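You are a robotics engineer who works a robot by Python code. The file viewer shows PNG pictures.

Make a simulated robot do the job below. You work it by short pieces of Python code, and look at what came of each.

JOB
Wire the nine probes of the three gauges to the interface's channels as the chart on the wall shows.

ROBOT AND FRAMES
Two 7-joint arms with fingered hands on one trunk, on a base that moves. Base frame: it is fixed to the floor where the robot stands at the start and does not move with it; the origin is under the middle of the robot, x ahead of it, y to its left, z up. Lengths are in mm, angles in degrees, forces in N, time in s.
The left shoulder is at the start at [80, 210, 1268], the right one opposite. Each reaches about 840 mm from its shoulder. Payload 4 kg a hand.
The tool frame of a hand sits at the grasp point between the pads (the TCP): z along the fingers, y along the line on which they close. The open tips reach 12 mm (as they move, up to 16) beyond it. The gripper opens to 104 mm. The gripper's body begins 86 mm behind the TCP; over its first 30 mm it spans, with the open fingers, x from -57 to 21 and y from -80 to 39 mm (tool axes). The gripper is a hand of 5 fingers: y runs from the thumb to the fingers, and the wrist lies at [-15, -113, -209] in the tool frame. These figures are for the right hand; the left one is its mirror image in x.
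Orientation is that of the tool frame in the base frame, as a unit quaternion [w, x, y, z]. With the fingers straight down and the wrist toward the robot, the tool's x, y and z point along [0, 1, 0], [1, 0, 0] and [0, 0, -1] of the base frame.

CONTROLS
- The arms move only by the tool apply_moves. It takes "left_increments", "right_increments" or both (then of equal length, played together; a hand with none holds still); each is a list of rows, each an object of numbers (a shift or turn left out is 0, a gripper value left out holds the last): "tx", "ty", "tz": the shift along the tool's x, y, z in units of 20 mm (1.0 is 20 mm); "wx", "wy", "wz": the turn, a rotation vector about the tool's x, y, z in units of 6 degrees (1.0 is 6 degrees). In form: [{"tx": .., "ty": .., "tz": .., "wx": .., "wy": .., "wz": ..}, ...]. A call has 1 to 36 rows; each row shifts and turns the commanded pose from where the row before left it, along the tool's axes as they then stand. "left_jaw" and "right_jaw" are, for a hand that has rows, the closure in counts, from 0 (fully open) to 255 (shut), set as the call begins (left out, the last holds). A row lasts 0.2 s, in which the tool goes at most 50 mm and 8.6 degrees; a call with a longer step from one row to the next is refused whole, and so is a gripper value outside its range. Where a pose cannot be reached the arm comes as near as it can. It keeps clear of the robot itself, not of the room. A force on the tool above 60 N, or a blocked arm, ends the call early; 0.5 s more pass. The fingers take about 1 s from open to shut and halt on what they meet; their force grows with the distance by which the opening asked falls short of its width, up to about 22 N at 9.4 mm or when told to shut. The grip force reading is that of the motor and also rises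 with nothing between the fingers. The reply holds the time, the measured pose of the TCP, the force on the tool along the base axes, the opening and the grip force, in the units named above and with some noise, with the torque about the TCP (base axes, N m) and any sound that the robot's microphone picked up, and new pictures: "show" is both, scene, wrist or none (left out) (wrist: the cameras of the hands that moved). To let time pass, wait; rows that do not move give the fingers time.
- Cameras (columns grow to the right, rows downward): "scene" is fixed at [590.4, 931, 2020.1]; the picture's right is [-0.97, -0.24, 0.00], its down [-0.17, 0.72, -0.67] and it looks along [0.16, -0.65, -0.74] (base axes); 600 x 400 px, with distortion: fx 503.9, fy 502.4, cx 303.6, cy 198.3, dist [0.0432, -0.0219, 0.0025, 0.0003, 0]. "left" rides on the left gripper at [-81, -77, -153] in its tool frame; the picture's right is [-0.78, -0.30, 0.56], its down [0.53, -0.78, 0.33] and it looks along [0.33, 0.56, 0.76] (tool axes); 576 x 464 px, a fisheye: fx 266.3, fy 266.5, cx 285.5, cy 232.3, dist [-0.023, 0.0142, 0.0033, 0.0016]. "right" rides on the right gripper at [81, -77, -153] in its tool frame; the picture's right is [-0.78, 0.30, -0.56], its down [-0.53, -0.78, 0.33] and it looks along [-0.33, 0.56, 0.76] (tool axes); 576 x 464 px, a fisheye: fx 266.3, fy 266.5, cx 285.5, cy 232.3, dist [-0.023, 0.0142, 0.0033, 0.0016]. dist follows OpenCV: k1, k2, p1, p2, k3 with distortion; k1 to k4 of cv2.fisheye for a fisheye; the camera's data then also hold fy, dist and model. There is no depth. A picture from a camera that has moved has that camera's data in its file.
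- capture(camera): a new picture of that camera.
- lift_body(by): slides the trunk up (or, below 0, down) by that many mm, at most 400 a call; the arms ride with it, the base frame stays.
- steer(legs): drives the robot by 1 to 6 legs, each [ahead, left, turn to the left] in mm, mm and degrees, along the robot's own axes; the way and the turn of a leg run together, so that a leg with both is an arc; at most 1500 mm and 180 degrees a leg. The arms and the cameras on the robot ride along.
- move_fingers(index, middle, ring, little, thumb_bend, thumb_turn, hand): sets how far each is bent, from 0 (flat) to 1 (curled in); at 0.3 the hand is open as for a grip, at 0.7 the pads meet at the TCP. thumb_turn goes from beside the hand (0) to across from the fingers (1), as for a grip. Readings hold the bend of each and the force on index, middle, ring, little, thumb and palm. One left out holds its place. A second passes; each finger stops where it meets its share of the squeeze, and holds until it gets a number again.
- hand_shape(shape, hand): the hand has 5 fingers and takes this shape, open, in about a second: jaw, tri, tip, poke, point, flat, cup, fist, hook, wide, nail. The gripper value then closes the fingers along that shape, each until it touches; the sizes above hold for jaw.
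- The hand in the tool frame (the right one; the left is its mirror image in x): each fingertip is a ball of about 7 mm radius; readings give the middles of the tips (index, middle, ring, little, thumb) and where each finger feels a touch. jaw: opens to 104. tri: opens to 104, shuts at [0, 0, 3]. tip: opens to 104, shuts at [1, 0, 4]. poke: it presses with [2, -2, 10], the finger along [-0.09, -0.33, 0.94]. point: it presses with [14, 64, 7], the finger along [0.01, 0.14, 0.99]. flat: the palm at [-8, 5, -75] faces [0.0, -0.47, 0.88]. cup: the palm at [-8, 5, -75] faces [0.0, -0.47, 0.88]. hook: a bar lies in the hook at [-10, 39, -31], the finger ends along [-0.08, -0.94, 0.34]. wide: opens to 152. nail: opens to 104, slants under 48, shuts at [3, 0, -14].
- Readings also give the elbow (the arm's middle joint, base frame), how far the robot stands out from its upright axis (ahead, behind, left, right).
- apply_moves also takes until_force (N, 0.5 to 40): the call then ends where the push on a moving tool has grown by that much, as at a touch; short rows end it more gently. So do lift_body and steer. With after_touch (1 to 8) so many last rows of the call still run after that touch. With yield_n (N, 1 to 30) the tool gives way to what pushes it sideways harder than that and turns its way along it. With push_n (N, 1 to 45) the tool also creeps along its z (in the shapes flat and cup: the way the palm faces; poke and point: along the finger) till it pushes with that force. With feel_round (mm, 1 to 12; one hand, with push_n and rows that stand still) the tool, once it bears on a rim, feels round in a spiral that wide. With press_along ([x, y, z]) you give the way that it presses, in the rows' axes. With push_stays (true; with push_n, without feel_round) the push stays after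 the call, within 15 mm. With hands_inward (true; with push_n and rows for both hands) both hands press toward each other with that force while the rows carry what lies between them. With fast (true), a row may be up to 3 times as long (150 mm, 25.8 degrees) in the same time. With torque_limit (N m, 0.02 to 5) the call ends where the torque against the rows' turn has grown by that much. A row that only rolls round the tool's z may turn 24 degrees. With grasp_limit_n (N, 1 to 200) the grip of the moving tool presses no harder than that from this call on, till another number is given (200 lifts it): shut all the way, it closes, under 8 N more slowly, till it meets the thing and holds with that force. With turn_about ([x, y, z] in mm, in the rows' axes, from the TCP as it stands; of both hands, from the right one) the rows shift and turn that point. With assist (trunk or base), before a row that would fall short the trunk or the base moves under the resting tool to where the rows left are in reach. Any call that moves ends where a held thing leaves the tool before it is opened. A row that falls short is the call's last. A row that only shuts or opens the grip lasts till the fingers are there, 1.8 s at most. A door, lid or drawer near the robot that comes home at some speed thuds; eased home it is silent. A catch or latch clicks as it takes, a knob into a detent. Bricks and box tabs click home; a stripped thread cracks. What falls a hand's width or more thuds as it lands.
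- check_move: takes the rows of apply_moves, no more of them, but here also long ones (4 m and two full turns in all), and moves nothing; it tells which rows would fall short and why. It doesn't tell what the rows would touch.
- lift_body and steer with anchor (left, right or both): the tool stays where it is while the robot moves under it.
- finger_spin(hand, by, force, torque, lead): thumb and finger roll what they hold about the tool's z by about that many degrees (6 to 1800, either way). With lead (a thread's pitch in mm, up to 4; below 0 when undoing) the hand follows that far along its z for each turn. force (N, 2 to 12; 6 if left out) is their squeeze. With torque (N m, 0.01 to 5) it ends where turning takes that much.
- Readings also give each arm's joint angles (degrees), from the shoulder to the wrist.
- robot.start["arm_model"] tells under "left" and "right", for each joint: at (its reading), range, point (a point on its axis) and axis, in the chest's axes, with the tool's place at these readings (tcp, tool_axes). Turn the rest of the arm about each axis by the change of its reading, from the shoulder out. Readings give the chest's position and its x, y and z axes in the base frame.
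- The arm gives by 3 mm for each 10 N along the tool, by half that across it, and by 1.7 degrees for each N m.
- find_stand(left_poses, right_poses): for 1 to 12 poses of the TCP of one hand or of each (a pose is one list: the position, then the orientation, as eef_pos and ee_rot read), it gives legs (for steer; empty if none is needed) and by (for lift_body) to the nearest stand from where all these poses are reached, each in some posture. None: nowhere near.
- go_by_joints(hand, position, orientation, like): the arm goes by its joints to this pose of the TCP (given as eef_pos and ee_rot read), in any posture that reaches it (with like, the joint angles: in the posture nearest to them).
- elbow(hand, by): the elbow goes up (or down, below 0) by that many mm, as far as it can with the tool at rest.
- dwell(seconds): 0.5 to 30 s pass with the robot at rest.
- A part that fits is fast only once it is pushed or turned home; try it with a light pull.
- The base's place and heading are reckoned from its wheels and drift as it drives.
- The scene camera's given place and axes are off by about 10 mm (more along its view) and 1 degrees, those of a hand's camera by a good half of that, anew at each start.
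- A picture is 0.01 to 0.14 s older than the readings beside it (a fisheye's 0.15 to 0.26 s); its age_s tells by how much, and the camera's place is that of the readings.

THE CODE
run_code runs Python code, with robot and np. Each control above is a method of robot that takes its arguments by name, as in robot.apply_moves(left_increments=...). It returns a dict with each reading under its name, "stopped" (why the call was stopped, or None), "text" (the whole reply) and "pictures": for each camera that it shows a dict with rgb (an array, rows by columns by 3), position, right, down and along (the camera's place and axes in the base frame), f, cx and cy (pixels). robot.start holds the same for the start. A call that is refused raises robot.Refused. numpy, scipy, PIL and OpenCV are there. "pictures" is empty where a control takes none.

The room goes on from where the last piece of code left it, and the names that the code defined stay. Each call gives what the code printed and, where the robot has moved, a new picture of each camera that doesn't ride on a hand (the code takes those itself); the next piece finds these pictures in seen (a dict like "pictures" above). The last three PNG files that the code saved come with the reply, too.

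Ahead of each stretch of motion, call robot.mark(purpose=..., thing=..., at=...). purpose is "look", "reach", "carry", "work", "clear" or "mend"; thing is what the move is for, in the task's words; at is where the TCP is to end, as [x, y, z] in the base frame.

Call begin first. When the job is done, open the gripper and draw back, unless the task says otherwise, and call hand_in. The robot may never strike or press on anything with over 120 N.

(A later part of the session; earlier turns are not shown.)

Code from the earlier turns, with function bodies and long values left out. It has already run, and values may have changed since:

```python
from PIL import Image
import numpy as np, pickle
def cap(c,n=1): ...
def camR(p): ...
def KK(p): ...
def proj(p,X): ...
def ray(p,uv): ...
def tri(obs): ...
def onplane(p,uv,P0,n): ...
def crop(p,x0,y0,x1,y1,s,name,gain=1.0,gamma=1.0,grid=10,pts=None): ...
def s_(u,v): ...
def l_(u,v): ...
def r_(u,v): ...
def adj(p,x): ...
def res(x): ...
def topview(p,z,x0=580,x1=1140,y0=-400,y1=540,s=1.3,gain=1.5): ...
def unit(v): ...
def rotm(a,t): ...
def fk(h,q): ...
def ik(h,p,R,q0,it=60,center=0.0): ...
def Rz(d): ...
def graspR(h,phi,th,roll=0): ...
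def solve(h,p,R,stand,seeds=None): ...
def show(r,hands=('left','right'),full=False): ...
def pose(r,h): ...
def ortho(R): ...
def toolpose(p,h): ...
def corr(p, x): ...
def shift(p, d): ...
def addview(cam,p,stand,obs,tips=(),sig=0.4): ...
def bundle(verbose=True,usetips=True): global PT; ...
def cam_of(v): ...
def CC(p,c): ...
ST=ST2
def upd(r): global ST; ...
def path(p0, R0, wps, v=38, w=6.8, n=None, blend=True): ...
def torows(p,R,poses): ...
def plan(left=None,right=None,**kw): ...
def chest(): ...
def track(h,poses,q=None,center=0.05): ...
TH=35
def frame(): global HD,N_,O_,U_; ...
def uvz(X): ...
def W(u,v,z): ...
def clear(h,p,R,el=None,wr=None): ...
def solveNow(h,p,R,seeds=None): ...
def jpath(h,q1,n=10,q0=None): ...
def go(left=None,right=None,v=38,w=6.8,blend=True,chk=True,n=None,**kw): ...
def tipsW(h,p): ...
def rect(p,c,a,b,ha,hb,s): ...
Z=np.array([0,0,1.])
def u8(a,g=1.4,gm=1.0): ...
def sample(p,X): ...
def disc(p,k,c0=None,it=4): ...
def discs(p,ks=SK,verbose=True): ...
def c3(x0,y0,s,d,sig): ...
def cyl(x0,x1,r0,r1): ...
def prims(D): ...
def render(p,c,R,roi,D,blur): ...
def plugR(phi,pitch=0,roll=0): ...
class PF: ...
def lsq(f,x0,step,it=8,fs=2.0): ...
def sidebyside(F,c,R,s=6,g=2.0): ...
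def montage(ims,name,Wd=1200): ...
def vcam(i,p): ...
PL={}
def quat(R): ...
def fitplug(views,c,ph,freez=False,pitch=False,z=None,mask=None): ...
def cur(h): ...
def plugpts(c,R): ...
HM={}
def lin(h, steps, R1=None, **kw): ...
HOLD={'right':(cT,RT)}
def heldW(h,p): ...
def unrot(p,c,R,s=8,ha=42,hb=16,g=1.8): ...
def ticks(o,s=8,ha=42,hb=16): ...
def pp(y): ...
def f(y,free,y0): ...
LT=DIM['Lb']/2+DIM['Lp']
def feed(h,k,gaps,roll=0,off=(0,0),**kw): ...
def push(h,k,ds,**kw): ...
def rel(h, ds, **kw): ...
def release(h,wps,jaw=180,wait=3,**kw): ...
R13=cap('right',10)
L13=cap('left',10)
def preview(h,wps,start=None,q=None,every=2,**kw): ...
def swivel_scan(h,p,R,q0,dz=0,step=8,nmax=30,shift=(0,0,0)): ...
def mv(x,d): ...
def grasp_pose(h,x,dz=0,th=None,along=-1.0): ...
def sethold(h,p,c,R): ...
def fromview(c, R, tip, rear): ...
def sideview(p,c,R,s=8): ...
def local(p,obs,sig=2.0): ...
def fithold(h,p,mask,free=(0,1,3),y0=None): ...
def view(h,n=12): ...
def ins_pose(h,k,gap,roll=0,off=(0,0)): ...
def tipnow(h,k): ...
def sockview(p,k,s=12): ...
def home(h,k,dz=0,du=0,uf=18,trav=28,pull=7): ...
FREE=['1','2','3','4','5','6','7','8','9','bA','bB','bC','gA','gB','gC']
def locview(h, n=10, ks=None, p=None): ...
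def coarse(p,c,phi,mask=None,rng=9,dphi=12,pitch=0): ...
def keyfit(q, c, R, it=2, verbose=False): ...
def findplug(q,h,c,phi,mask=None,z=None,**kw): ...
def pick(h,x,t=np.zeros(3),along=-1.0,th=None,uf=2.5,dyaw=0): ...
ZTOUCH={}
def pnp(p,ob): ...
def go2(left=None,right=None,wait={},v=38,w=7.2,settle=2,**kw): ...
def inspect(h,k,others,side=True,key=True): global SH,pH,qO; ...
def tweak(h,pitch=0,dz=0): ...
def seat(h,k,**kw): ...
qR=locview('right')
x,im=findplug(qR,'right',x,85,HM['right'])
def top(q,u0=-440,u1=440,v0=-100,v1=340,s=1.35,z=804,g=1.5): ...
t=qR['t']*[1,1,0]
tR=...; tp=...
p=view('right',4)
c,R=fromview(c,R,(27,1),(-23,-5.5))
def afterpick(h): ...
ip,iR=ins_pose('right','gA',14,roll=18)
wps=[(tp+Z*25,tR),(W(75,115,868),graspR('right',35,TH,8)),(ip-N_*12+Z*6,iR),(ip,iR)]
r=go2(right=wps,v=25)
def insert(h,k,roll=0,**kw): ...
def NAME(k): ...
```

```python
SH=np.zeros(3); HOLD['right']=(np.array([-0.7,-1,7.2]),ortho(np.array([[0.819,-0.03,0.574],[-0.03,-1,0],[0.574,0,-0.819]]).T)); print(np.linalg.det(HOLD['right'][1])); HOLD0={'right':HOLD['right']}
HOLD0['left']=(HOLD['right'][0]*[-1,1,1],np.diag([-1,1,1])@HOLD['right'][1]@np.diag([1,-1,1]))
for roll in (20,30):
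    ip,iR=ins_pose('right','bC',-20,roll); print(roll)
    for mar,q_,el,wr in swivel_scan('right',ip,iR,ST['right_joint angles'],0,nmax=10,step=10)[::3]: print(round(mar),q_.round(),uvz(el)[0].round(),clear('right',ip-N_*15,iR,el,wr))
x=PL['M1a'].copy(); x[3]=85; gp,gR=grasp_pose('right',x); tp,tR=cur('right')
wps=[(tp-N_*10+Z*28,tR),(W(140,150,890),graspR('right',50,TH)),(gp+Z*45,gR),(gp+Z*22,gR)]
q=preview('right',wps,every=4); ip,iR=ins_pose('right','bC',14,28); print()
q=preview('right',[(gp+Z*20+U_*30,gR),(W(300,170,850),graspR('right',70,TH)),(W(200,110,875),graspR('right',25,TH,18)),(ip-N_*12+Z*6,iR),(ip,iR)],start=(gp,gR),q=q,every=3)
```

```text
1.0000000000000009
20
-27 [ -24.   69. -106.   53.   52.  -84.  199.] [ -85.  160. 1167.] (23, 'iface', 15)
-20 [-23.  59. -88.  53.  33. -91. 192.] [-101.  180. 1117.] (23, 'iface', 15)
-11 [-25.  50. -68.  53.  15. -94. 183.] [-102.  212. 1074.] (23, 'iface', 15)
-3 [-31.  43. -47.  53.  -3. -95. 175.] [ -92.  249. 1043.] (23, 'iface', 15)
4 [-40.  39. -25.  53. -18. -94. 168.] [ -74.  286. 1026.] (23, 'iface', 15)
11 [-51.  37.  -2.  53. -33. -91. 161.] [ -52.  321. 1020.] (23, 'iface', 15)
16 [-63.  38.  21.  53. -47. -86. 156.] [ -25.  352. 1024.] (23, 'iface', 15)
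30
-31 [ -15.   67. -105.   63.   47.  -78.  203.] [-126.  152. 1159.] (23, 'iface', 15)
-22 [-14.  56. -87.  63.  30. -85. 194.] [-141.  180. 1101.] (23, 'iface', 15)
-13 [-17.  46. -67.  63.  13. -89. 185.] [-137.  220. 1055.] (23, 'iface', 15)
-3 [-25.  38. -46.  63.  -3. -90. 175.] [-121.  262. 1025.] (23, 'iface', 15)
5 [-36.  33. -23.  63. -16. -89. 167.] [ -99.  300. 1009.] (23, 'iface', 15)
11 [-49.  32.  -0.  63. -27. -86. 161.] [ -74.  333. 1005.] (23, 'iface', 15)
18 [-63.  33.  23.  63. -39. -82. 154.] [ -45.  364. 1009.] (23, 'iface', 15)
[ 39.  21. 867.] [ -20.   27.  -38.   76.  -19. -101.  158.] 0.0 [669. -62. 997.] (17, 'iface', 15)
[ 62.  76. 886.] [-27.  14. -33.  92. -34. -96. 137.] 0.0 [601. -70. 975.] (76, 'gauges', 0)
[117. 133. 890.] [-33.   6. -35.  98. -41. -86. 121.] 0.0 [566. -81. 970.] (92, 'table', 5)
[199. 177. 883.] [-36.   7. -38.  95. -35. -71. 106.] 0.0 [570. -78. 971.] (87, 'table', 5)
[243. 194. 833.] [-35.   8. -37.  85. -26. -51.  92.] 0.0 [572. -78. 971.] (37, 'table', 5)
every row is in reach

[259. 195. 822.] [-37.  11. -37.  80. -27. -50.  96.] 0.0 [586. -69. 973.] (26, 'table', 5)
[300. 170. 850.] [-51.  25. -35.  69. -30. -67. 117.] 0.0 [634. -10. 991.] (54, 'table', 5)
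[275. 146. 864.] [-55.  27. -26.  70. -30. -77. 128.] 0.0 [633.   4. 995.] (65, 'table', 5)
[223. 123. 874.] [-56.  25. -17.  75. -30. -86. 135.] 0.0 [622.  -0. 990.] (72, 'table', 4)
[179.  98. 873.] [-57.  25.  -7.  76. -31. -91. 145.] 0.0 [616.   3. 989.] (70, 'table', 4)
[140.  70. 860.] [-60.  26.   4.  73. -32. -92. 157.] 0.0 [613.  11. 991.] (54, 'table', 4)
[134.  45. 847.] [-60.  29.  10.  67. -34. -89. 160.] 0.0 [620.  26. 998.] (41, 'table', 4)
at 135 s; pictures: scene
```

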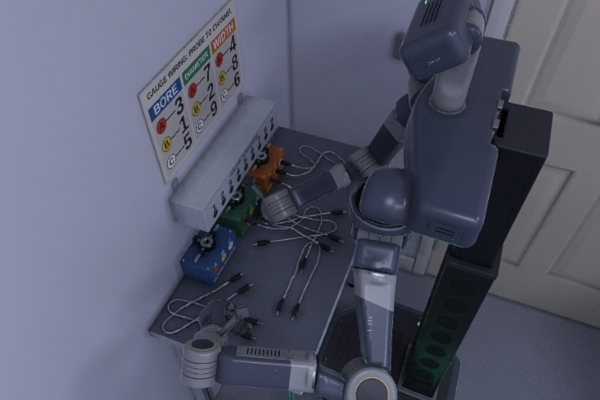

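```python
robot.mark(purpose='reach',thing='first plug of the lead for bore probe C',at=gp.tolist())
r=go2(right=wps,wait={'right':3},right_jaw=185)
qR=locview('right'); qL=locview('left')
x,im=findplug(qR,'right',x,85,HM['right'])
montage([im,crop(qR,100,60,576,464,2,None,gain=1.6,gamma=0.85,grid=20)],'a.png')
```

```text
t 141.7 stopped None
right pos [822.1, 313.8, 833.6] F [0.4, -0.1, 0.3] w 29.9 gf 0.1 ff [0.1, 0.0, 0.0, 0.1, 0.0, 0.0] q [-8.9, 12.3, -69.9, 86.2, -24.0, -54.2, 99.9] elb [601.2, -91.3, 976.6]
    [] rows 22
   err right [-4.84 -0.62  1.77] [ 0.05  0.31 -0.08]
right ['3', 'bA', 'bB', 'bC', 'gB'] local shift n,u,z [ 1.41 -1.83  0.34] res [ 0.21  0.06 -0.13 -0.02 -0.05 -0.06  0.12 -0.01 -0.33 -0.02]
left ['1', '2', '3', '4', '5', '6', '7', '8', '9', 'bA', 'bB', 'bC', 'gB'] local shift n,u,z [1.36 0.19 0.22] res [-0.13  0.11 -0.05  0.03 -0.03  0.02 -0.01  0.    0.02 -0.04 -0.03 -0.05  0.03 -0.05  0.04 -0.03  0.02 -0.04  0.04  0.01  0.09 -0.05  0.19 -0.02
 -0.03  0.07]
  span front-rear 38.5
plug [824.66 316.86 806.    86.67] [245.73 196.57 806.  ]
at 142 s; pictures: scene, a.png
```

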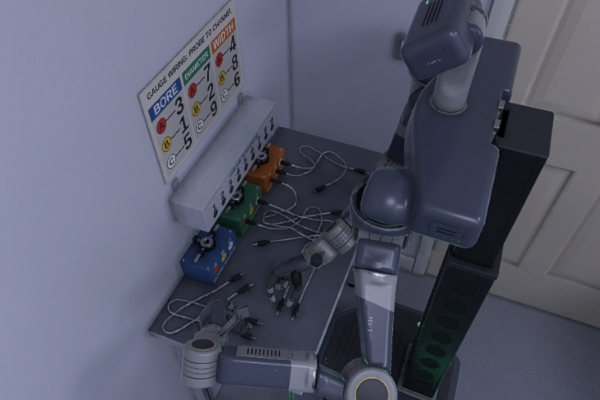

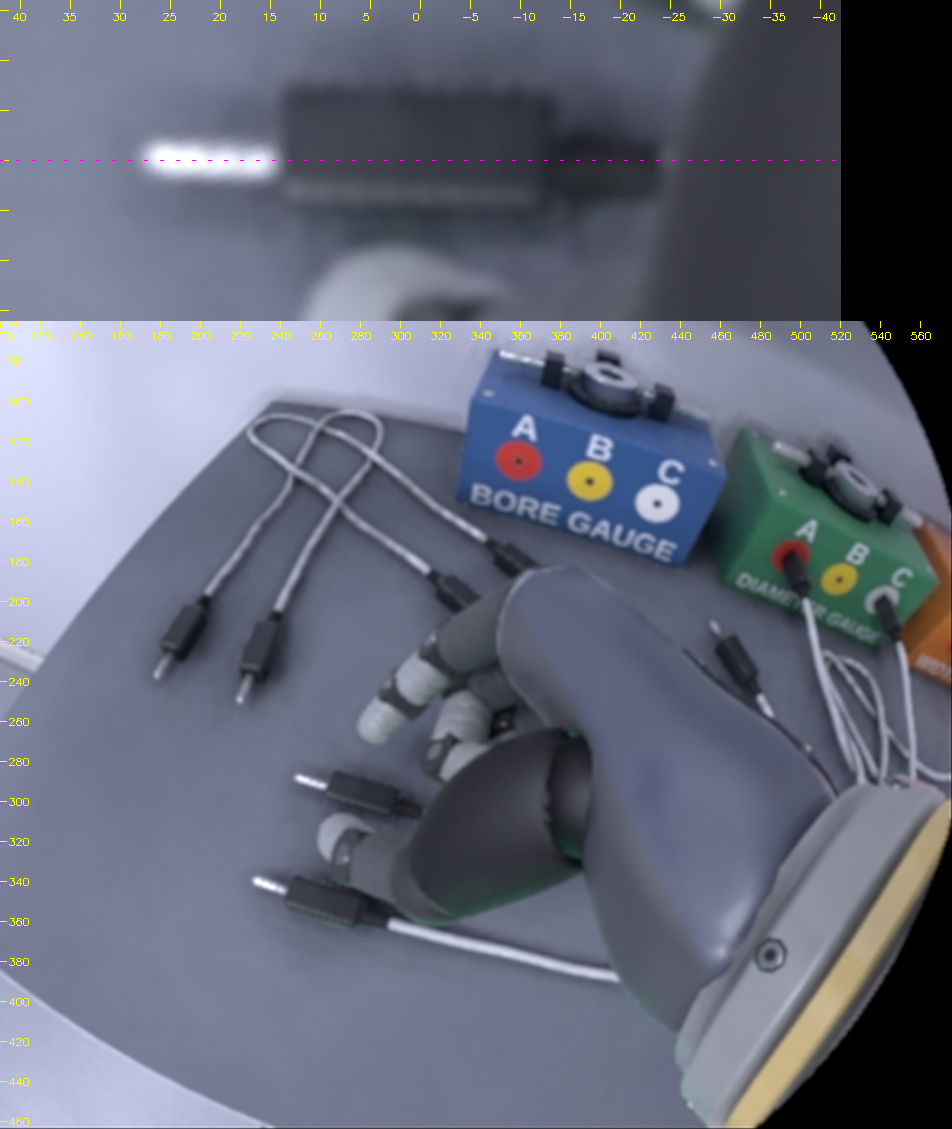

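```python
t=qR['t']*[1,1,0]
r=pick('right',x,t,dyaw=3)
if r:
    im2=afterpick('right'); SH=np.zeros(3); tp,tR=cur('right'); ip,iR=ins_pose('right','bC',14,roll=24)
    wps=[(tp+Z*14+U_*15,tR),(W(305,175,842),graspR('right',72,TH)),(W(200,110,875),graspR('right',25,TH,15)),(ip-N_*12+Z*6,iR),(ip,iR)]
    robot.mark(purpose='carry',thing='plug to bore gauge probe C',at=ins_pose('right','bC',-13.7,24)[0].tolist())
    r=go2(right=wps,v=25)
    inspect('right','bC',['gB','bC','bB','bA'])
    crop(qO,260,80,480,320,4,'c.png',gain=1.4,gamma=0.8,grid=20)
```

```text
t 143.8 stopped stopped in row 8 (right hand): the force on the tool changed by as much as was asked; the commanded pose now lies on the row's line, as far along as the tool got
right pos [825.0, 312.3, 812.7] F [-0.2, -0.6, 0.6] w 30.2 gf 0.1 ff [0.0, 0.0, 0.0, 0.1, 0.3, 0.0] q [-2.4, 11.7, -73.6, 82.8, -21.1, -45.8, 94.2] elb [598.0, -101.7, 975.5]
   tcp [825.9  312.12 813.34] last aim [826.31 311.33 806.44]
   touch height over aim 1.8999909192698397
t 146.1 stopped None
right pos [825.0, 312.2, 812.6] F [0.8, 0.5, -0.4] w 6.6 gf 10.3 ff [9.6, 0.0, 0.0, 0.0, 9.6, 0.1] q [-2.4, 11.7, -73.6, 82.8, -21.2, -45.8, 94.2] elb [598.4, -103.4, 975.3]
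   touch [[1.5, 6.8, 3.8], None, None, None, [1.8, -6.6, 2.9]] tcp [825.83 312.1  813.16]
hold [-0.22  1.02  6.96] [ 0.82 -0.03  0.58]
t 150.2 stopped None
right pos [961.7, 189.7, 847.5] F [-0.3, 0.8, 0.0] w 7.6 gf 9.9 ff [9.5, 0.0, 0.0, 0.1, 9.5, 0.0] q [-38.5, 33.4, -29.5, 63.1, -16.6, -96.6, 171.2] elb [678.8, -11.1, 1011.9]
    [] rows 20
   err right [1.12 0.38 0.45] [-0.24 -0.16  0.29]
['gB', 'bC', 'bB', 'bA'] local shift n,u,z [0.43 0.21 0.25] res [ 0.09  0.26  0.16 -0.46 -0.13 -0.04 -0.11  0.24]
hold change [-0.67  2.31  0.   -5.73  0.    0.  ]
  span front-rear 36.5
   key-vs-model [ 1.73 -2.21 -0.  ] 7.1
hold [-0.83 -1.27  6.53] [0.82 0.07 0.58]
tip [ 0.08 14.16  0.13]
left ['1', '2', '3', '4', '6', '7', '8', '9', 'bA', 'bB', 'bC', 'gB'] local shift n,u,z [1.07 0.38 0.31] res [-0.14  0.13 -0.07  0.04 -0.01 -0.04 -0.02 -0.05 -0.03 -0.04  0.02 -0.04  0.04 -0.03  0.01 -0.04  0.06  0.06  0.15 -0.07  0.29 -0.05 -0.11  0.1 ]
at 150 s; pictures: scene, a.png, c.png
```

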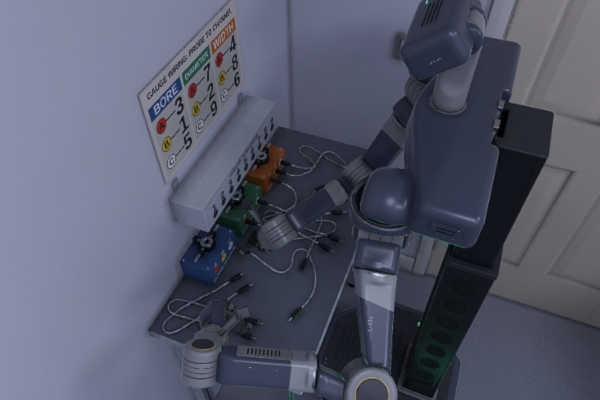

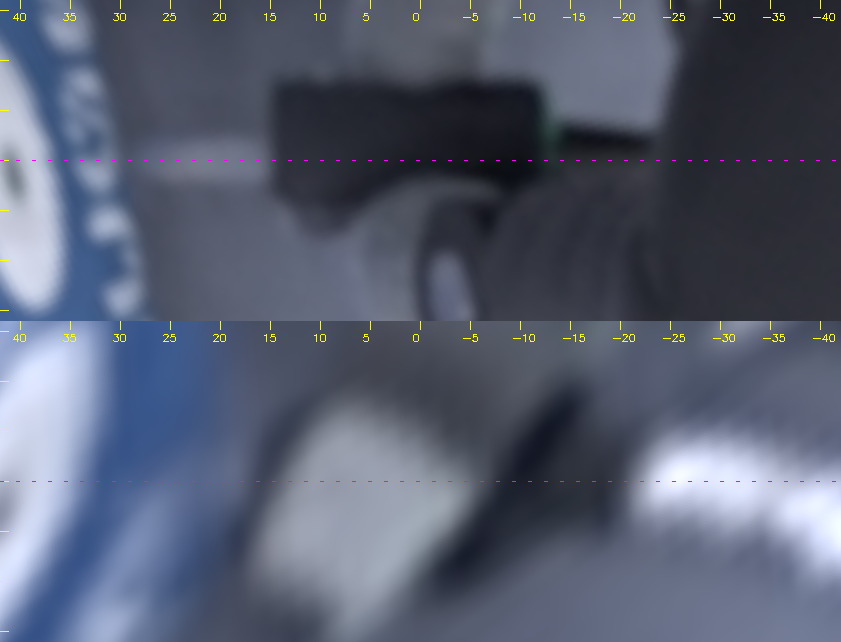

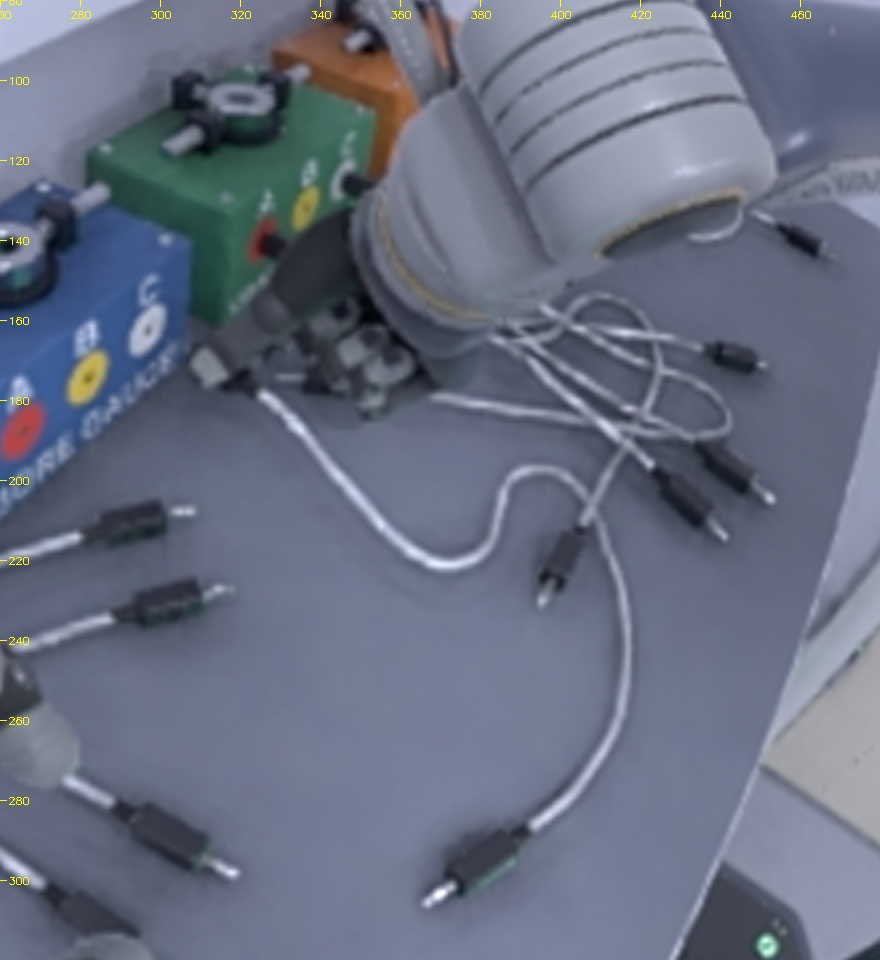

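```python
ok=insert('right','bC',24)
```

```text
t 152.8 stopped stopped in row 9 (right hand): the force on the tool changed by as much as was asked; the commanded pose now lies on the row's line, as far along as the tool got
right pos [980.1, 186.0, 846.0] F [-2.0, -1.1, 0.6] w 6.5 gf 16.1 ff [16.0, 0.0, 0.0, 0.0, 16.2, 0.0] q [-35.3, 31.8, -30.7, 64.6, -18.4, -91.6, 166.4] elb [678.2, -21.6, 1003.7]
   tcp [980.27 186.81 845.82] last aim [982.22 185.58 847.02]
   tip (u,gap,z) [ 1.02 -3.41 -1.21] F n,u,z [-1.85 -1.34  0.6 ] []
t 156.9 stopped None
right pos [989.3, 184.2, 846.7] F [6.4, 0.0, -0.9] w 5.2 gf 22.3 ff [20.0, 0.0, 0.0, 0.0, 19.9, 0.1] q [-35.3, 32.7, -30.1, 63.2, -18.6, -90.7, 165.9] elb [681.6, -19.5, 1007.6]
   F n,u,z [ 6.35  0.78 -0.9 ] tcp [135.35  16.84 846.93] ['heard: snap']
   tip [  0.72 -12.88   0.02] [7.25, 0.08, -2.0]
SNAP
at 157 s; pictures: scene, a.png
```

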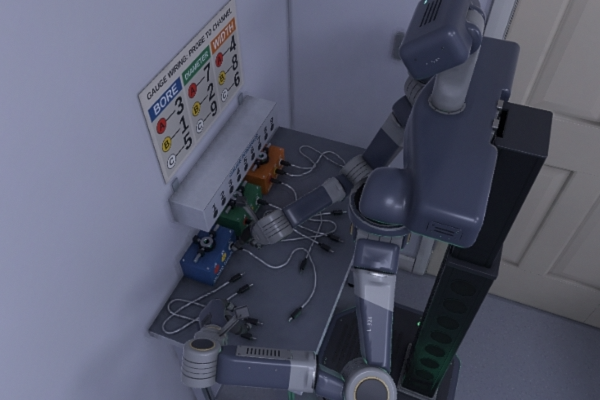

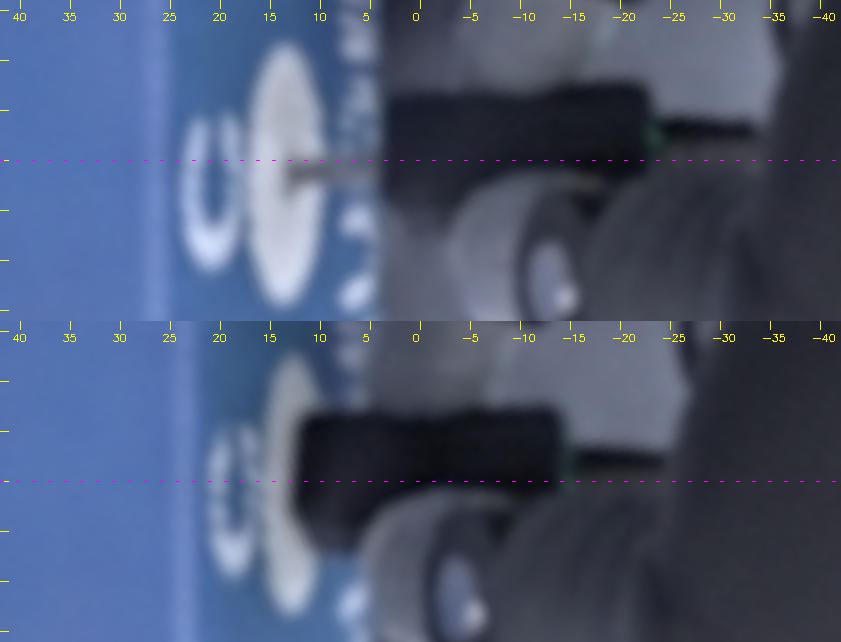

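```python
x,im=findplug(qO,'left',PL['M4a'],157); PL['M4a']=x; gp,gR=grasp_pose('right',x); tp,tR=cur('right')
wps=[(tp-N_*10+Z*28,tR),(W(90,160,900),graspR('right',60,TH)),(gp+Z*55,graspR('right',x[3]-12,TH)),(gp+Z*22,gR)]
q=preview('right',wps,every=4,w=7.2); print()
SH=np.zeros(3); HOLD['right']=HOLD0['right']; ip,iR=ins_pose('right','gB',14,12)
q=preview('right',[(gp+Z*30,gR),(W(25,205,880),graspR('right',105,TH)),(W(10,125,885),graspR('right',35,TH,8)),(ip-N_*14+Z*8,iR),(ip,iR)],start=(gp,gR),q=q,every=4)
```

```text
span front-rear 38.8
plug [748.78  99.47 806.   154.67] [ 20.72 245.42 806.  ]
[136.  22. 866.] [-38.  33. -26.  66. -21. -93. 163.] 0.0 [ 676.   -9. 1009.] (27, 'gauges', 0)
[123.  78. 892.] [-41.  17. -22.  88. -33. -90. 138.] 0.0 [607. -44. 978.] (76, 'gauges', 0)
[101. 137. 899.] [-37.  -2. -24. 106. -39. -76. 110.] 0.0 [525. -97. 972.] (99, 'table', 5)
[ 77. 180. 899.] [-32. -18. -15. 117. -20. -53.  70.] 0.0 [ 444. -128.  993.] (103, 'table', 5)
[ 46. 217. 892.] [-41. -24.  12. 119.  31. -53.  14.] 0.0 [ 427. -150. 1005.] (96, 'table', 5)
[ 23. 239. 876.] [-45. -15.  30. 109.  53. -79. -22.] 0.0 [ 465. -125.  985.] (79, 'table', 5)
[ 20. 242. 833.] [-44.  -0.  34.  91.  49. -97. -46.] 0.0 [524. -78. 971.] (37, 'table', 5)
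every row is in reach

[ 20. 242. 832.] [-44.  -0.  33.  91.  49. -97. -46.] 0.0 [524. -78. 971.] (35, 'table', 5)
[ 22. 230. 870.] [-41. -12.  28. 107.  53. -80. -24.] 0.0 [ 472. -114.  982.] (73, 'table', 5)
[ 25. 204. 880.] [-36. -23.  16. 116.  39. -56.   4.] 0.0 [ 426. -136. 1002.] (84, 'table', 5)
[ 23. 177. 883.] [-24. -25.  -4. 119.   6. -47.  43.] 0.0 [ 405. -119. 1008.] (85, 'table', 5)
[ 15. 145. 885.] [ -9. -21. -27. 117. -29. -57.  84.] 0.0 [422. -89. 997.] (86, 'table', 5)
[  7. 112. 883.] [ -1.  -6. -46. 107. -41. -82. 118.] 0.0 [498. -85. 974.] (84, 'table', 4)
[ -1.  73. 863.] [ -13.   13.  -43.   90.  -32. -102.  149.] 0.0 [602. -84. 976.] (64, 'table', 4)
[ -2.  45. 848.] [ -21.   18.  -33.   81.  -30. -100.  154.] 0.0 [623. -69. 981.] (42, 'iface', 15)
at 157 s; pictures: scene
```

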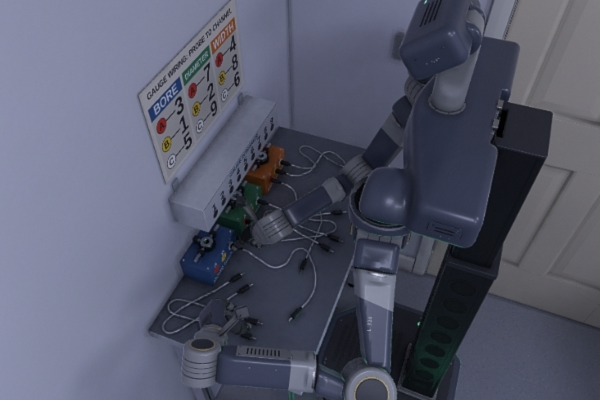

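```python
robot.mark(purpose='reach',thing='first plug of the lead for diameter probe B',at=gp.tolist())
r=go2(right=wps,wait={'right':3},right_jaw=188)
qR=locview('right'); qL=locview('left')
x,im=findplug(qR,'right',x,x[3],HM['right'])
montage([im,crop(qR,100,60,576,464,2,None,gain=1.6,gamma=0.85,grid=20)],'a.png')
```

```text
t 164.8 stopped None
right pos [746.3, 98.0, 832.5] F [0.3, -0.2, 0.3] w 28.6 gf 0.0 ff [0.0, 0.0, 0.1, 0.1, 0.0, 0.0] q [-39.7, -1.5, 28.6, 92.3, 49.8, -97.1, -45.3] elb [519.2, -81.9, 971.8]
    [] rows 30
   err right [-4.91 -2.17  1.09] [0.06 0.33 0.11]
right ['bA', 'bB', 'gB'] local shift n,u,z [ 0.34 -0.81 -0.56] res [ 0.17 -0.21  0.15 -0.07 -0.58  0.09]
left ['1', '2', '3', '4', '5', '6', '7', '8', '9', 'bA', 'bB', 'gB'] local shift n,u,z [1.12 0.04 0.47] res [-0.1   0.1  -0.04  0.02 -0.01  0.01 -0.   -0.01  0.02 -0.04 -0.03 -0.03  0.02 -0.04  0.04 -0.04  0.   -0.05  0.08  0.01  0.13 -0.06  0.    0.11]
  span front-rear 36.8
plug [746.86  98.52 806.   153.44] [ 19.54 247.21 806.  ]
at 165 s; pictures: scene, a.png
```

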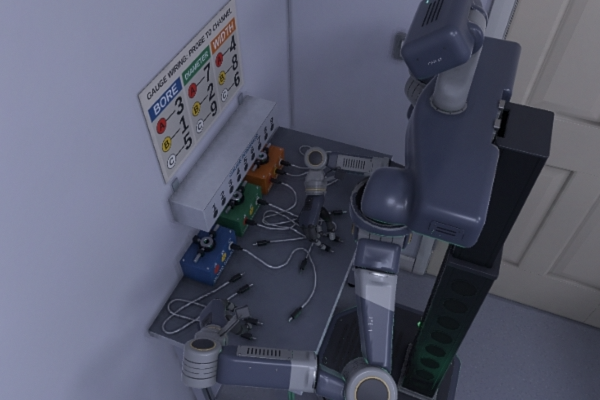

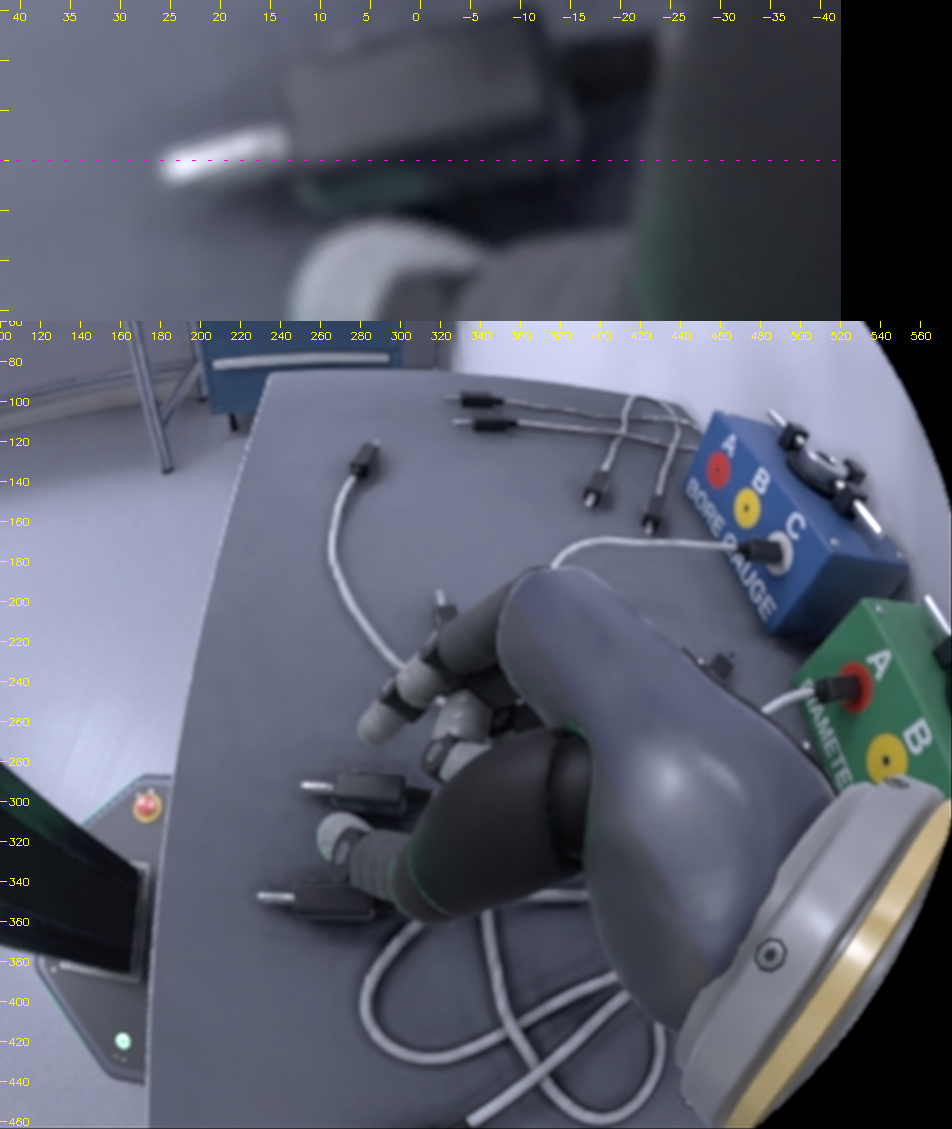

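```python
c,R=fromview(x[:3],plugR(x[3]),(26,0.9),(-23,-6.7)); x=np.r_[c,np.degrees(np.arctan2(R[1,0],R[0,0])),0]; print(x)
t=qR['t']*[1,1,0]
r=pick('right',x,t,dyaw=2)
if r:
    im2=afterpick('right'); c,R=heldW('right',view('right',1)['src']); qL=locview('left'); im3=sideview(qL,c-t,R,10); montage([im2,im3],'b.png')
    SH=np.zeros(3); tp,tR=cur('right'); ip,iR=ins_pose('right','gB',14,roll=12)
    wps=[(tp+Z*30,tR),(W(25,205,880),graspR('right',105,TH)),(W(10,125,885),graspR('right',35,TH,8)),(ip-N_*14+Z*8,iR),(ip,iR)]
    robot.mark(purpose='carry',thing='plug to diameter gauge probe B',at=ins_pose('right','gB',-13.7,12)[0].tolist())
    r=go2(right=wps)
    inspect('right','gB',['gB','bB','bA'])
    crop(qO,260,80,480,260,4,'c.png',gain=1.4,gamma=0.8,grid=20)
```

```text
[748.48 101.25 806.   162.26   0.  ]
t 167.1 stopped stopped in row 9 (right hand): the force on the tool changed by as much as was asked; the commanded pose now lies on the row's line, as far along as the tool got
right pos [752.7, 101.2, 812.9] F [-0.1, -1.5, 1.4] w 28.4 gf 0.1 ff [0.0, 0.0, 0.0, 0.0, 1.5, 0.0] q [-39.2, 4.8, 27.8, 83.2, 45.0, -101.1, -54.6] elb [543.8, -66.4, 969.2]
   tcp [753.43 101.46 812.79] last aim [752.26  99.93 806.44]
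   touch height over aim 1.3504782261214814
t 169.0 stopped None
right pos [752.9, 100.9, 812.7] F [-0.2, -0.1, -0.4] w 8.1 gf 9.9 ff [10.2, 0.1, 0.0, 0.0, 10.5, 0.1] q [-39.1, 4.8, 27.8, 83.2, 45.0, -101.1, -54.7] elb [547.4, -66.2, 972.0]
   touch [[1.1, 5.4, 4.2], None, None, None, [1.1, -7.9, 3.2]] tcp [753.7  101.11 812.56]
hold [-1.28  1.2   6.12] [ 0.82 -0.1   0.56]
left ['1', '2', '3', '4', '5', '6', '7', '8', '9', 'bA', 'bB', 'gB'] local shift n,u,z [1.3  0.19 0.33] res [-0.1   0.1  -0.03  0.02 -0.01  0.02 -0.    0.    0.02 -0.04 -0.03 -0.05  0.04 -0.04  0.04 -0.02  0.02 -0.04  0.06 -0.01  0.11 -0.05 -0.02  0.08]
t 175.1 stopped None
right pos [946.0, 55.3, 845.6] F [-0.1, 0.7, -0.2] w 6.1 gf 10.3 ff [9.0, 0.0, 0.1, 0.0, 9.0, 0.1] q [-17.3, 23.0, -40.5, 77.6, -23.2, -105.5, 160.2] elb [649.6, -73.1, 988.4]
    [] rows 30
   err right [ 0.37  1.62 -2.27] [ 0.21  0.2  -0.21]
['gB'] hold change [ 0.9   1.73  0.   -4.29  0.    0.  ]
  span front-rear 37.2
   key-vs-model [ 0.97 -2.23  0.  ] 6.1
hold [-0.7  -0.61  6.53] [ 0.82 -0.03  0.57]
tip [ 1.28 13.03 -2.45]
left ['1', '2', '3', '4', '5', '6', '7', '8', '9', 'bA', 'bB', 'gB'] local shift n,u,z [1.12 0.15 0.39] res [-0.1   0.1  -0.04  0.03 -0.03  0.02 -0.01  0.    0.02 -0.04  0.    0.04  0.02 -0.33  0.    0.03  0.01 -0.03  0.07  0.    0.11 -0.06  0.05  0.07]
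at 175 s; pictures: scene, b.png, a.png, c.png
```

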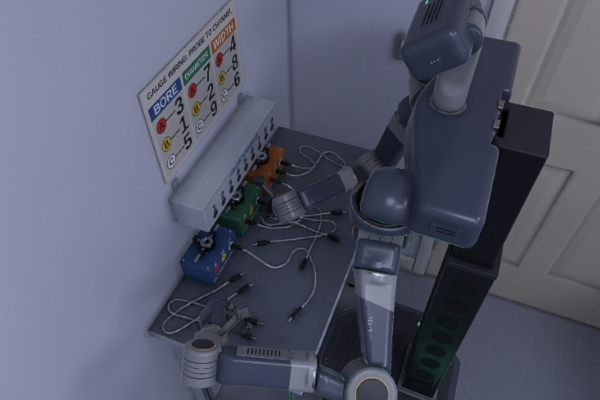

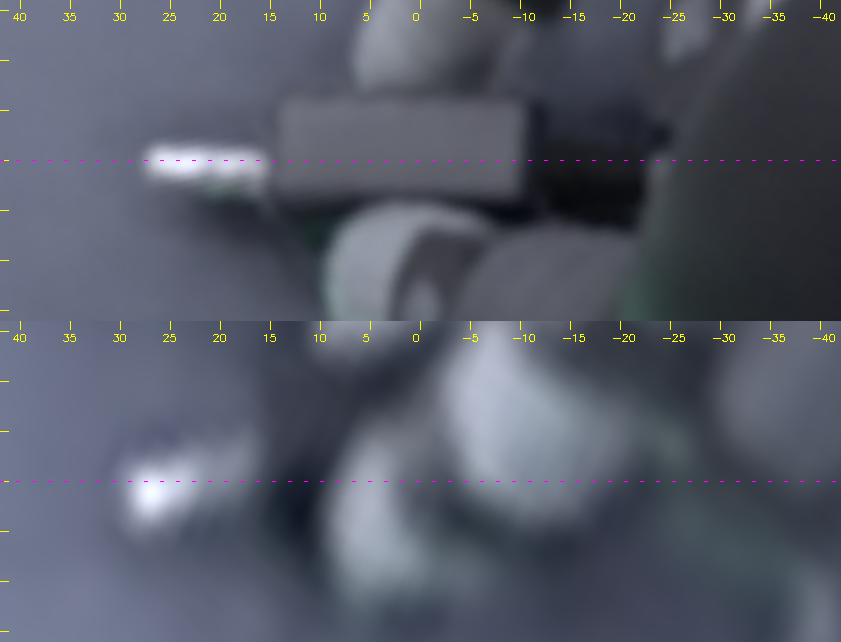

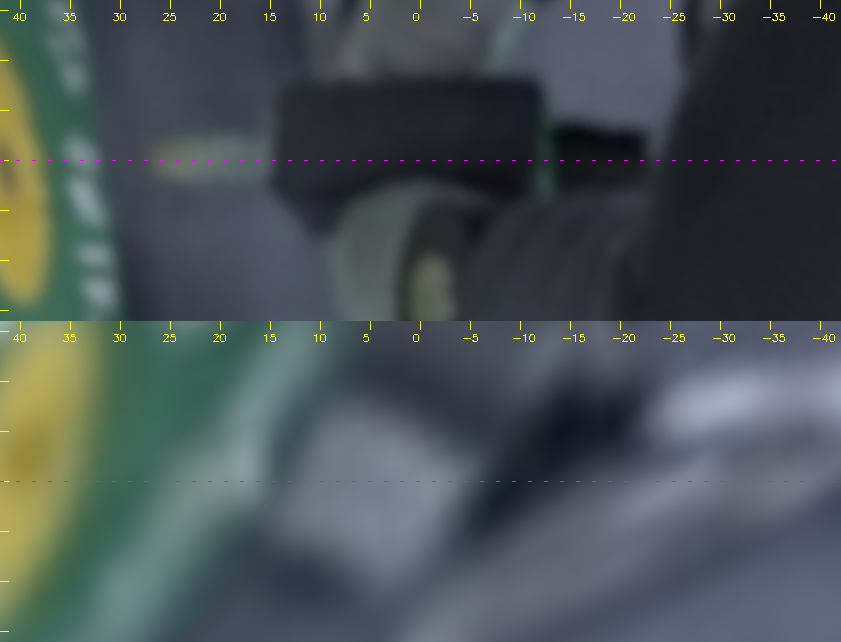

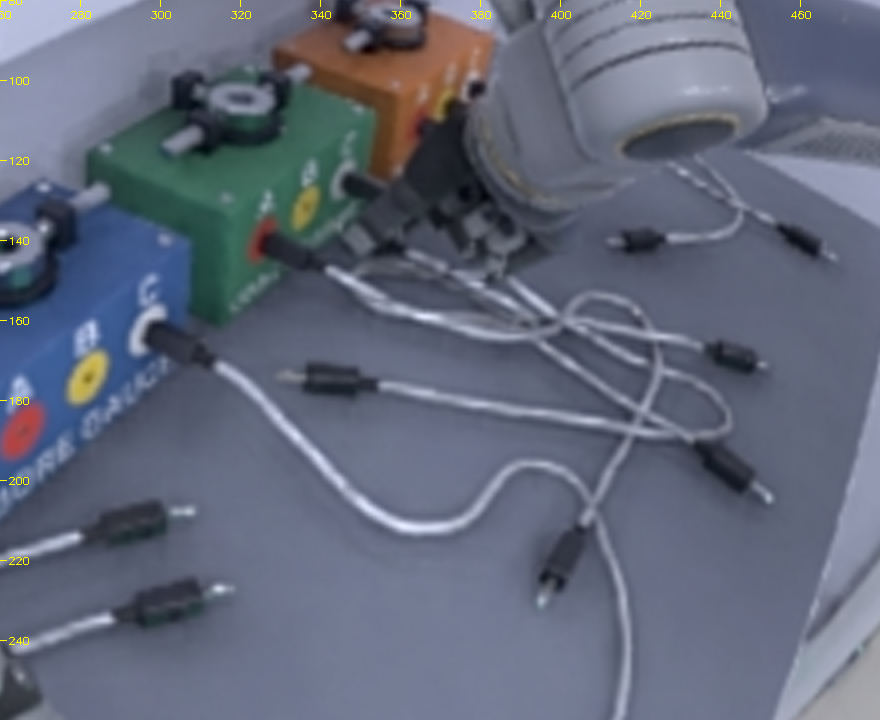

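```python
c,R=heldW('right',pH['src'])
for y0 in ([0,0,0,0,0,0],[0,0,2,0,-12,0]):
    fithold('right',pH,HM['rightC'],free=(0,1,3,4),y0=y0); fithold('right',pH,HM['rightC'],free=(0,1,2,3,4),y0=y0)
qL=locview('left',n=30); Rs=plugR(np.degrees(np.arctan2(R[1,0],R[0,0])))
a=rect(qL,c,-Rs[:,0],-Z,42,22,10); a=(a-a.min())/(np.percentile(a,99)-a.min())*255
def rayat(q,c,a,b,xy): X=c+a*xy[0]+b*xy[1]; return (q,proj(q,X)[0])
X,_=tri([rayat(pH,c,R[:,0],R[:,1],(-22.6,0.3)),rayat(qL,c,Rs[:,0],-Z,(-22.6,-7))]); print('rear',R.T@(X-c))
montage([ticks(u8(a,1,1),10,42,22),crop(pH,215,250,335,330,7,None,gain=2.4,gamma=0.9)],'a.png')
```

```text
hold change [-0.14  0.02  0.   -2.62 -6.35  0.  ]
hold change [ 0.35 -1.11 -2.58 -1.69 -4.4   0.  ]
hold change [-0.52  0.88  2.   -3.34 -7.79  0.  ]
hold change [ 0.31 -1.01 -2.34 -1.75 -4.46  0.  ]
left ['1', '2', '3', '4', '5', '6', '8', '9', 'bA', 'bB', 'gB'] local shift n,u,z [1.08 0.21 0.45] res [-0.11  0.08 -0.05  0.   -0.02 -0.   -0.01 -0.03  0.02 -0.07  0.01  0.02  0.01  0.02  0.02 -0.04  0.06  0.01  0.11 -0.06  0.05  0.06]
rear [-22.88   2.82   6.87]
at 175 s; pictures: a.png
```

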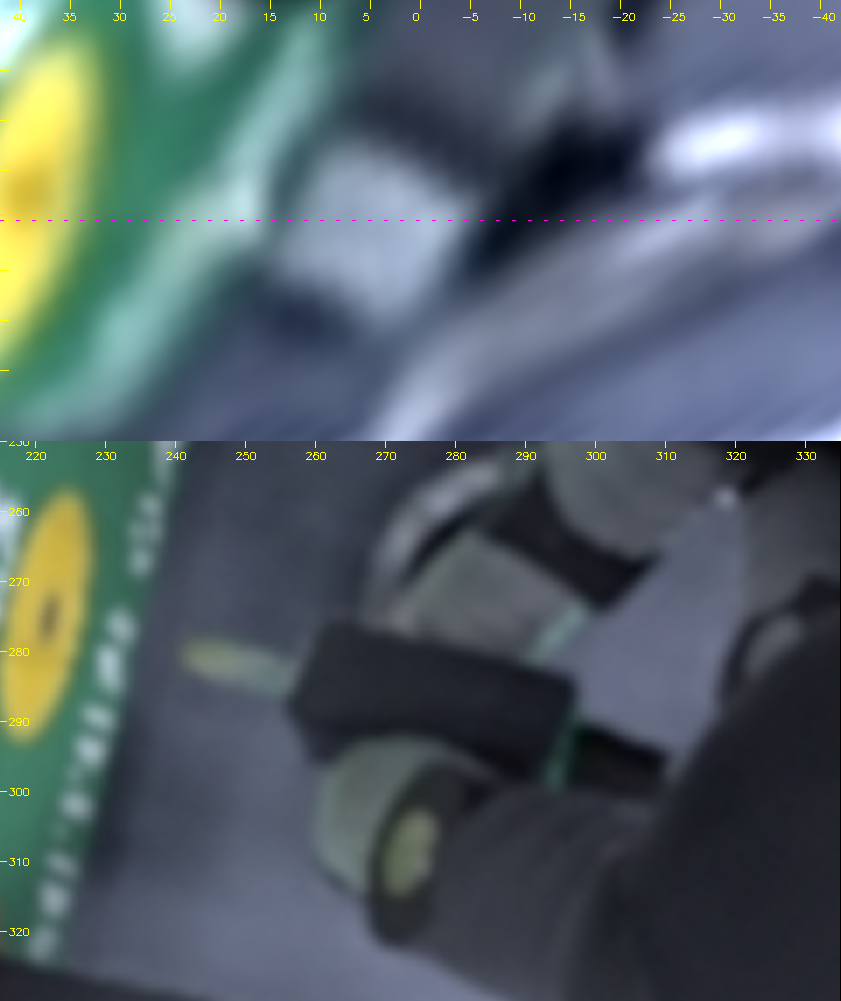

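```python
def along_sight(h,dtip,drear):
    c,R=heldW(h,pH['src']); out=[]
    for xx,d in ((LT,dtip),(-23.5,drear)):
        X=c+R[:,0]*xx; s=pH['position']-X; out.append(X+s*d/(s@R[:,2]))
    a=unit(out[0]-out[1]); b=unit(np.cross(R[:,2],a)); sethold(h,pH['src'],out[0]-a*LT,np.array([a,b,np.cross(a,b)]).T)
along_sight('right',-1.2,6.3)
ob=discs(pH,['gB']); SH=local(pH,ob,sig=1.0)
print(tipnow('right','gB'),clear('right',*ins_pose('right','gB',-20,12)))
ok=insert('right','gB',12)
```

```text
hold [ 1.38 -1.74  4.63] [0.73 0.03 0.68]
gB [ 2.2  -0.    3.33] R 12.6 res 0.20 n 45 True
local shift n,u,z [0.99 1.54 0.03] res [ 0.04 -0.03]
[-0.5  13.73 -3.76] (18, 'gauges', 0)
t 177.4 stopped None
right pos [963.0, 50.5, 843.8] F [-2.1, 0.2, 0.2] w 7.3 gf 21.8 ff [16.2, 0.0, 0.1, 0.1, 16.0, 0.1] q [-13.0, 17.3, -44.3, 79.2, -34.1, -94.7, 160.5] elb [625.2, -86.0, 979.5]
   tcp [964.27  51.28 845.  ] last aim [965.33  51.49 843.91]
   tip (u,gap,z) [-0.37 -4.48  0.98] F n,u,z [-2.11 -0.06  0.2 ] []
t 181.8 stopped None
right pos [976.1, 49.0, 846.8] F [-0.4, -0.2, 0.5] w 7.6 gf 9.5 ff [12.0, 0.0, 0.0, 0.0, 12.5, 0.1] q [-13.3, 19.2, -43.2, 77.4, -33.1, -93.7, 159.8] elb [633.0, -83.4, 983.6]
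   F n,u,z [-0.37 -0.25  0.5 ] tcp [ -0.6   12.76 847.14] ['heard: snap']
   tip [ -0.06 -17.38   3.11] [-1.06, 0.97, 0.56]
t 182.9 stopped None
right pos [975.1, 48.9, 846.0] F [2.6, -0.6, 1.0] w 6.5 gf 22.2 ff [20.4, 0.0, 0.0, 0.0, 20.5, 0.0] q [-13.3, 18.9, -43.2, 77.6, -33.3, -93.7, 160.0] elb [628.6, -83.7, 982.1]
   F n,u,z [ 2.65 -0.28  1.  ] tcp [ -1.58  12.89 846.58] []
SNAP
at 183 s; pictures: scene, a.png
```

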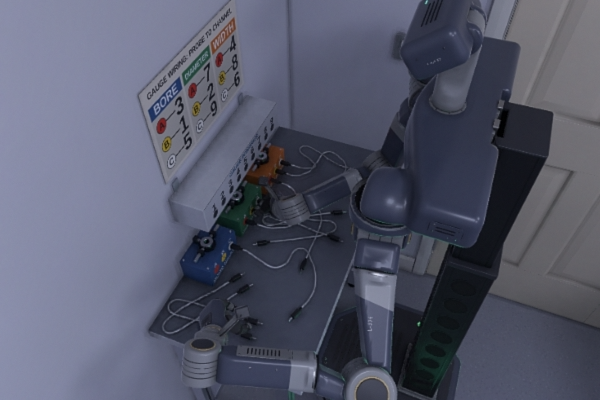

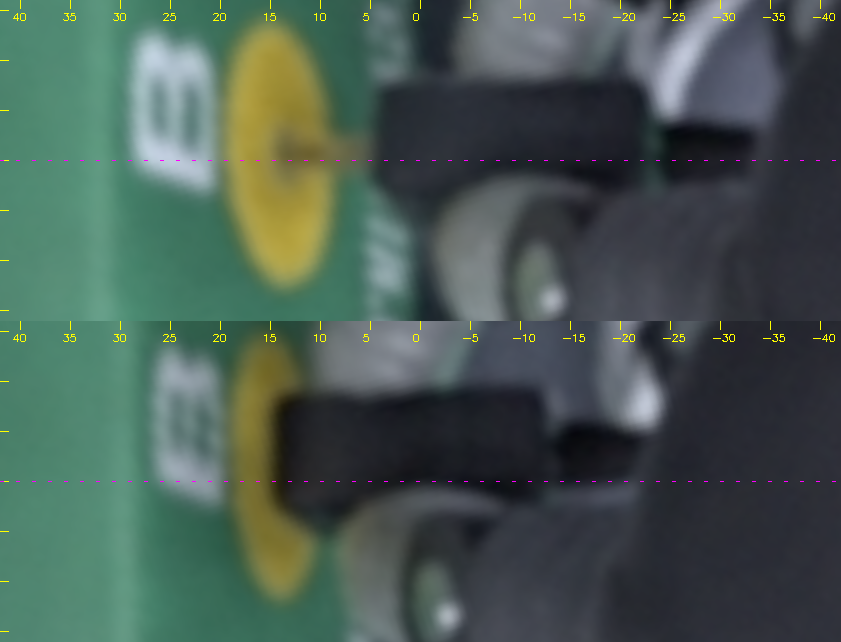

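```python
tp,tR=cur('right'); tgt=W(-170,210,950)
robot.mark(purpose='clear',thing='plug in diameter gauge probe B',at=tgt.tolist())
r=go2(right=[(tp-N_*10+Z*28,tR),(W(-60,130,920),graspR('right',25,TH)),(tgt,graspR('right',65,TH))],wait={'right':3},right_jaw=185)
a=CC(R13,'right'); b=CC(L13,'left'); tp13,tR13=toolpose(R13,'right')
for nm,u1,u2 in [('tip',(288,262),(388,110.5)),('DIP',(298,249),(390,103.5)),('PIP',(320,227),(393,93)),('midPIP',(334,245),(400,98)),('midDIP',(320,280),(405,105))]:
    X,e=tri([(a,u1),(b,u2)]); print(nm,tR13.T@(X-tp13),np.round(e,1).ravel())
qR=locview('right',n=16); qL=locview('left',n=16)
Image.fromarray(top(qR,-260,440,-100,340,1.65)).save('a.png')
crop(qL,270,110,480,250,5,'b.png',gain=1.5,gamma=0.85,grid=20)
```

```text
t 187.7 stopped None
right pos [754.0, -94.2, 950.3] F [0.3, -0.4, 1.3] w 28.9 gf 0.0 ff [0.0, 0.0, 0.0, 0.0, 0.0, 0.1] q [-41.1, -66.8, 35.7, 136.2, 38.3, -27.1, 42.7] elb [302.8, -223.8, 1167.9]
    [] rows 18
   err right [-7.02  2.4  -0.25] [-0.27 -0.49  0.09]
tip [-0.78 24.65  7.35] [-0.3 -1.8  0.4  0.5]
DIP [ 3.26 28.89 -8.05] [-0.4 -2.4  0.5  0.6]
PIP [  6.08  37.38 -31.42] [-0.5 -3.9  0.7  0.9]
midPIP [ -7.72  27.86 -33.7 ] [ 0.  0. -0. -0.]
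midDIP [ -8.13   4.73 -27.3 ] [-0.3 -1.3  0.3  0.3]
right ['1', '2', '3', '4', '5', '6', '7', '8', '9', 'bA', 'bB'] local shift n,u,z [ 0.13  1.51 -1.48] res [-0.04  0.07 -0.01  0.01  0.02  0.03  0.   -0.01  0.03  0.03 -0.01 -0.02  0.08 -0.    0.05 -0.04 -0.06 -0.01 -0.15 -0.06  0.03  0.  ]
left ['1', '2', '3', '4', '5', '6', '7', '8', '9', 'bA', 'bB'] local shift n,u,z [1.47 0.06 0.38] res [-0.06  0.1  -0.01  0.02 -0.02  0.03 -0.01 -0.01 -0.   -0.02 -0.05 -0.05  0.03 -0.05  0.04 -0.05 -0.01 -0.08  0.11  0.01  0.07  0.02]
at 188 s; pictures: scene, a.png, b.png
```

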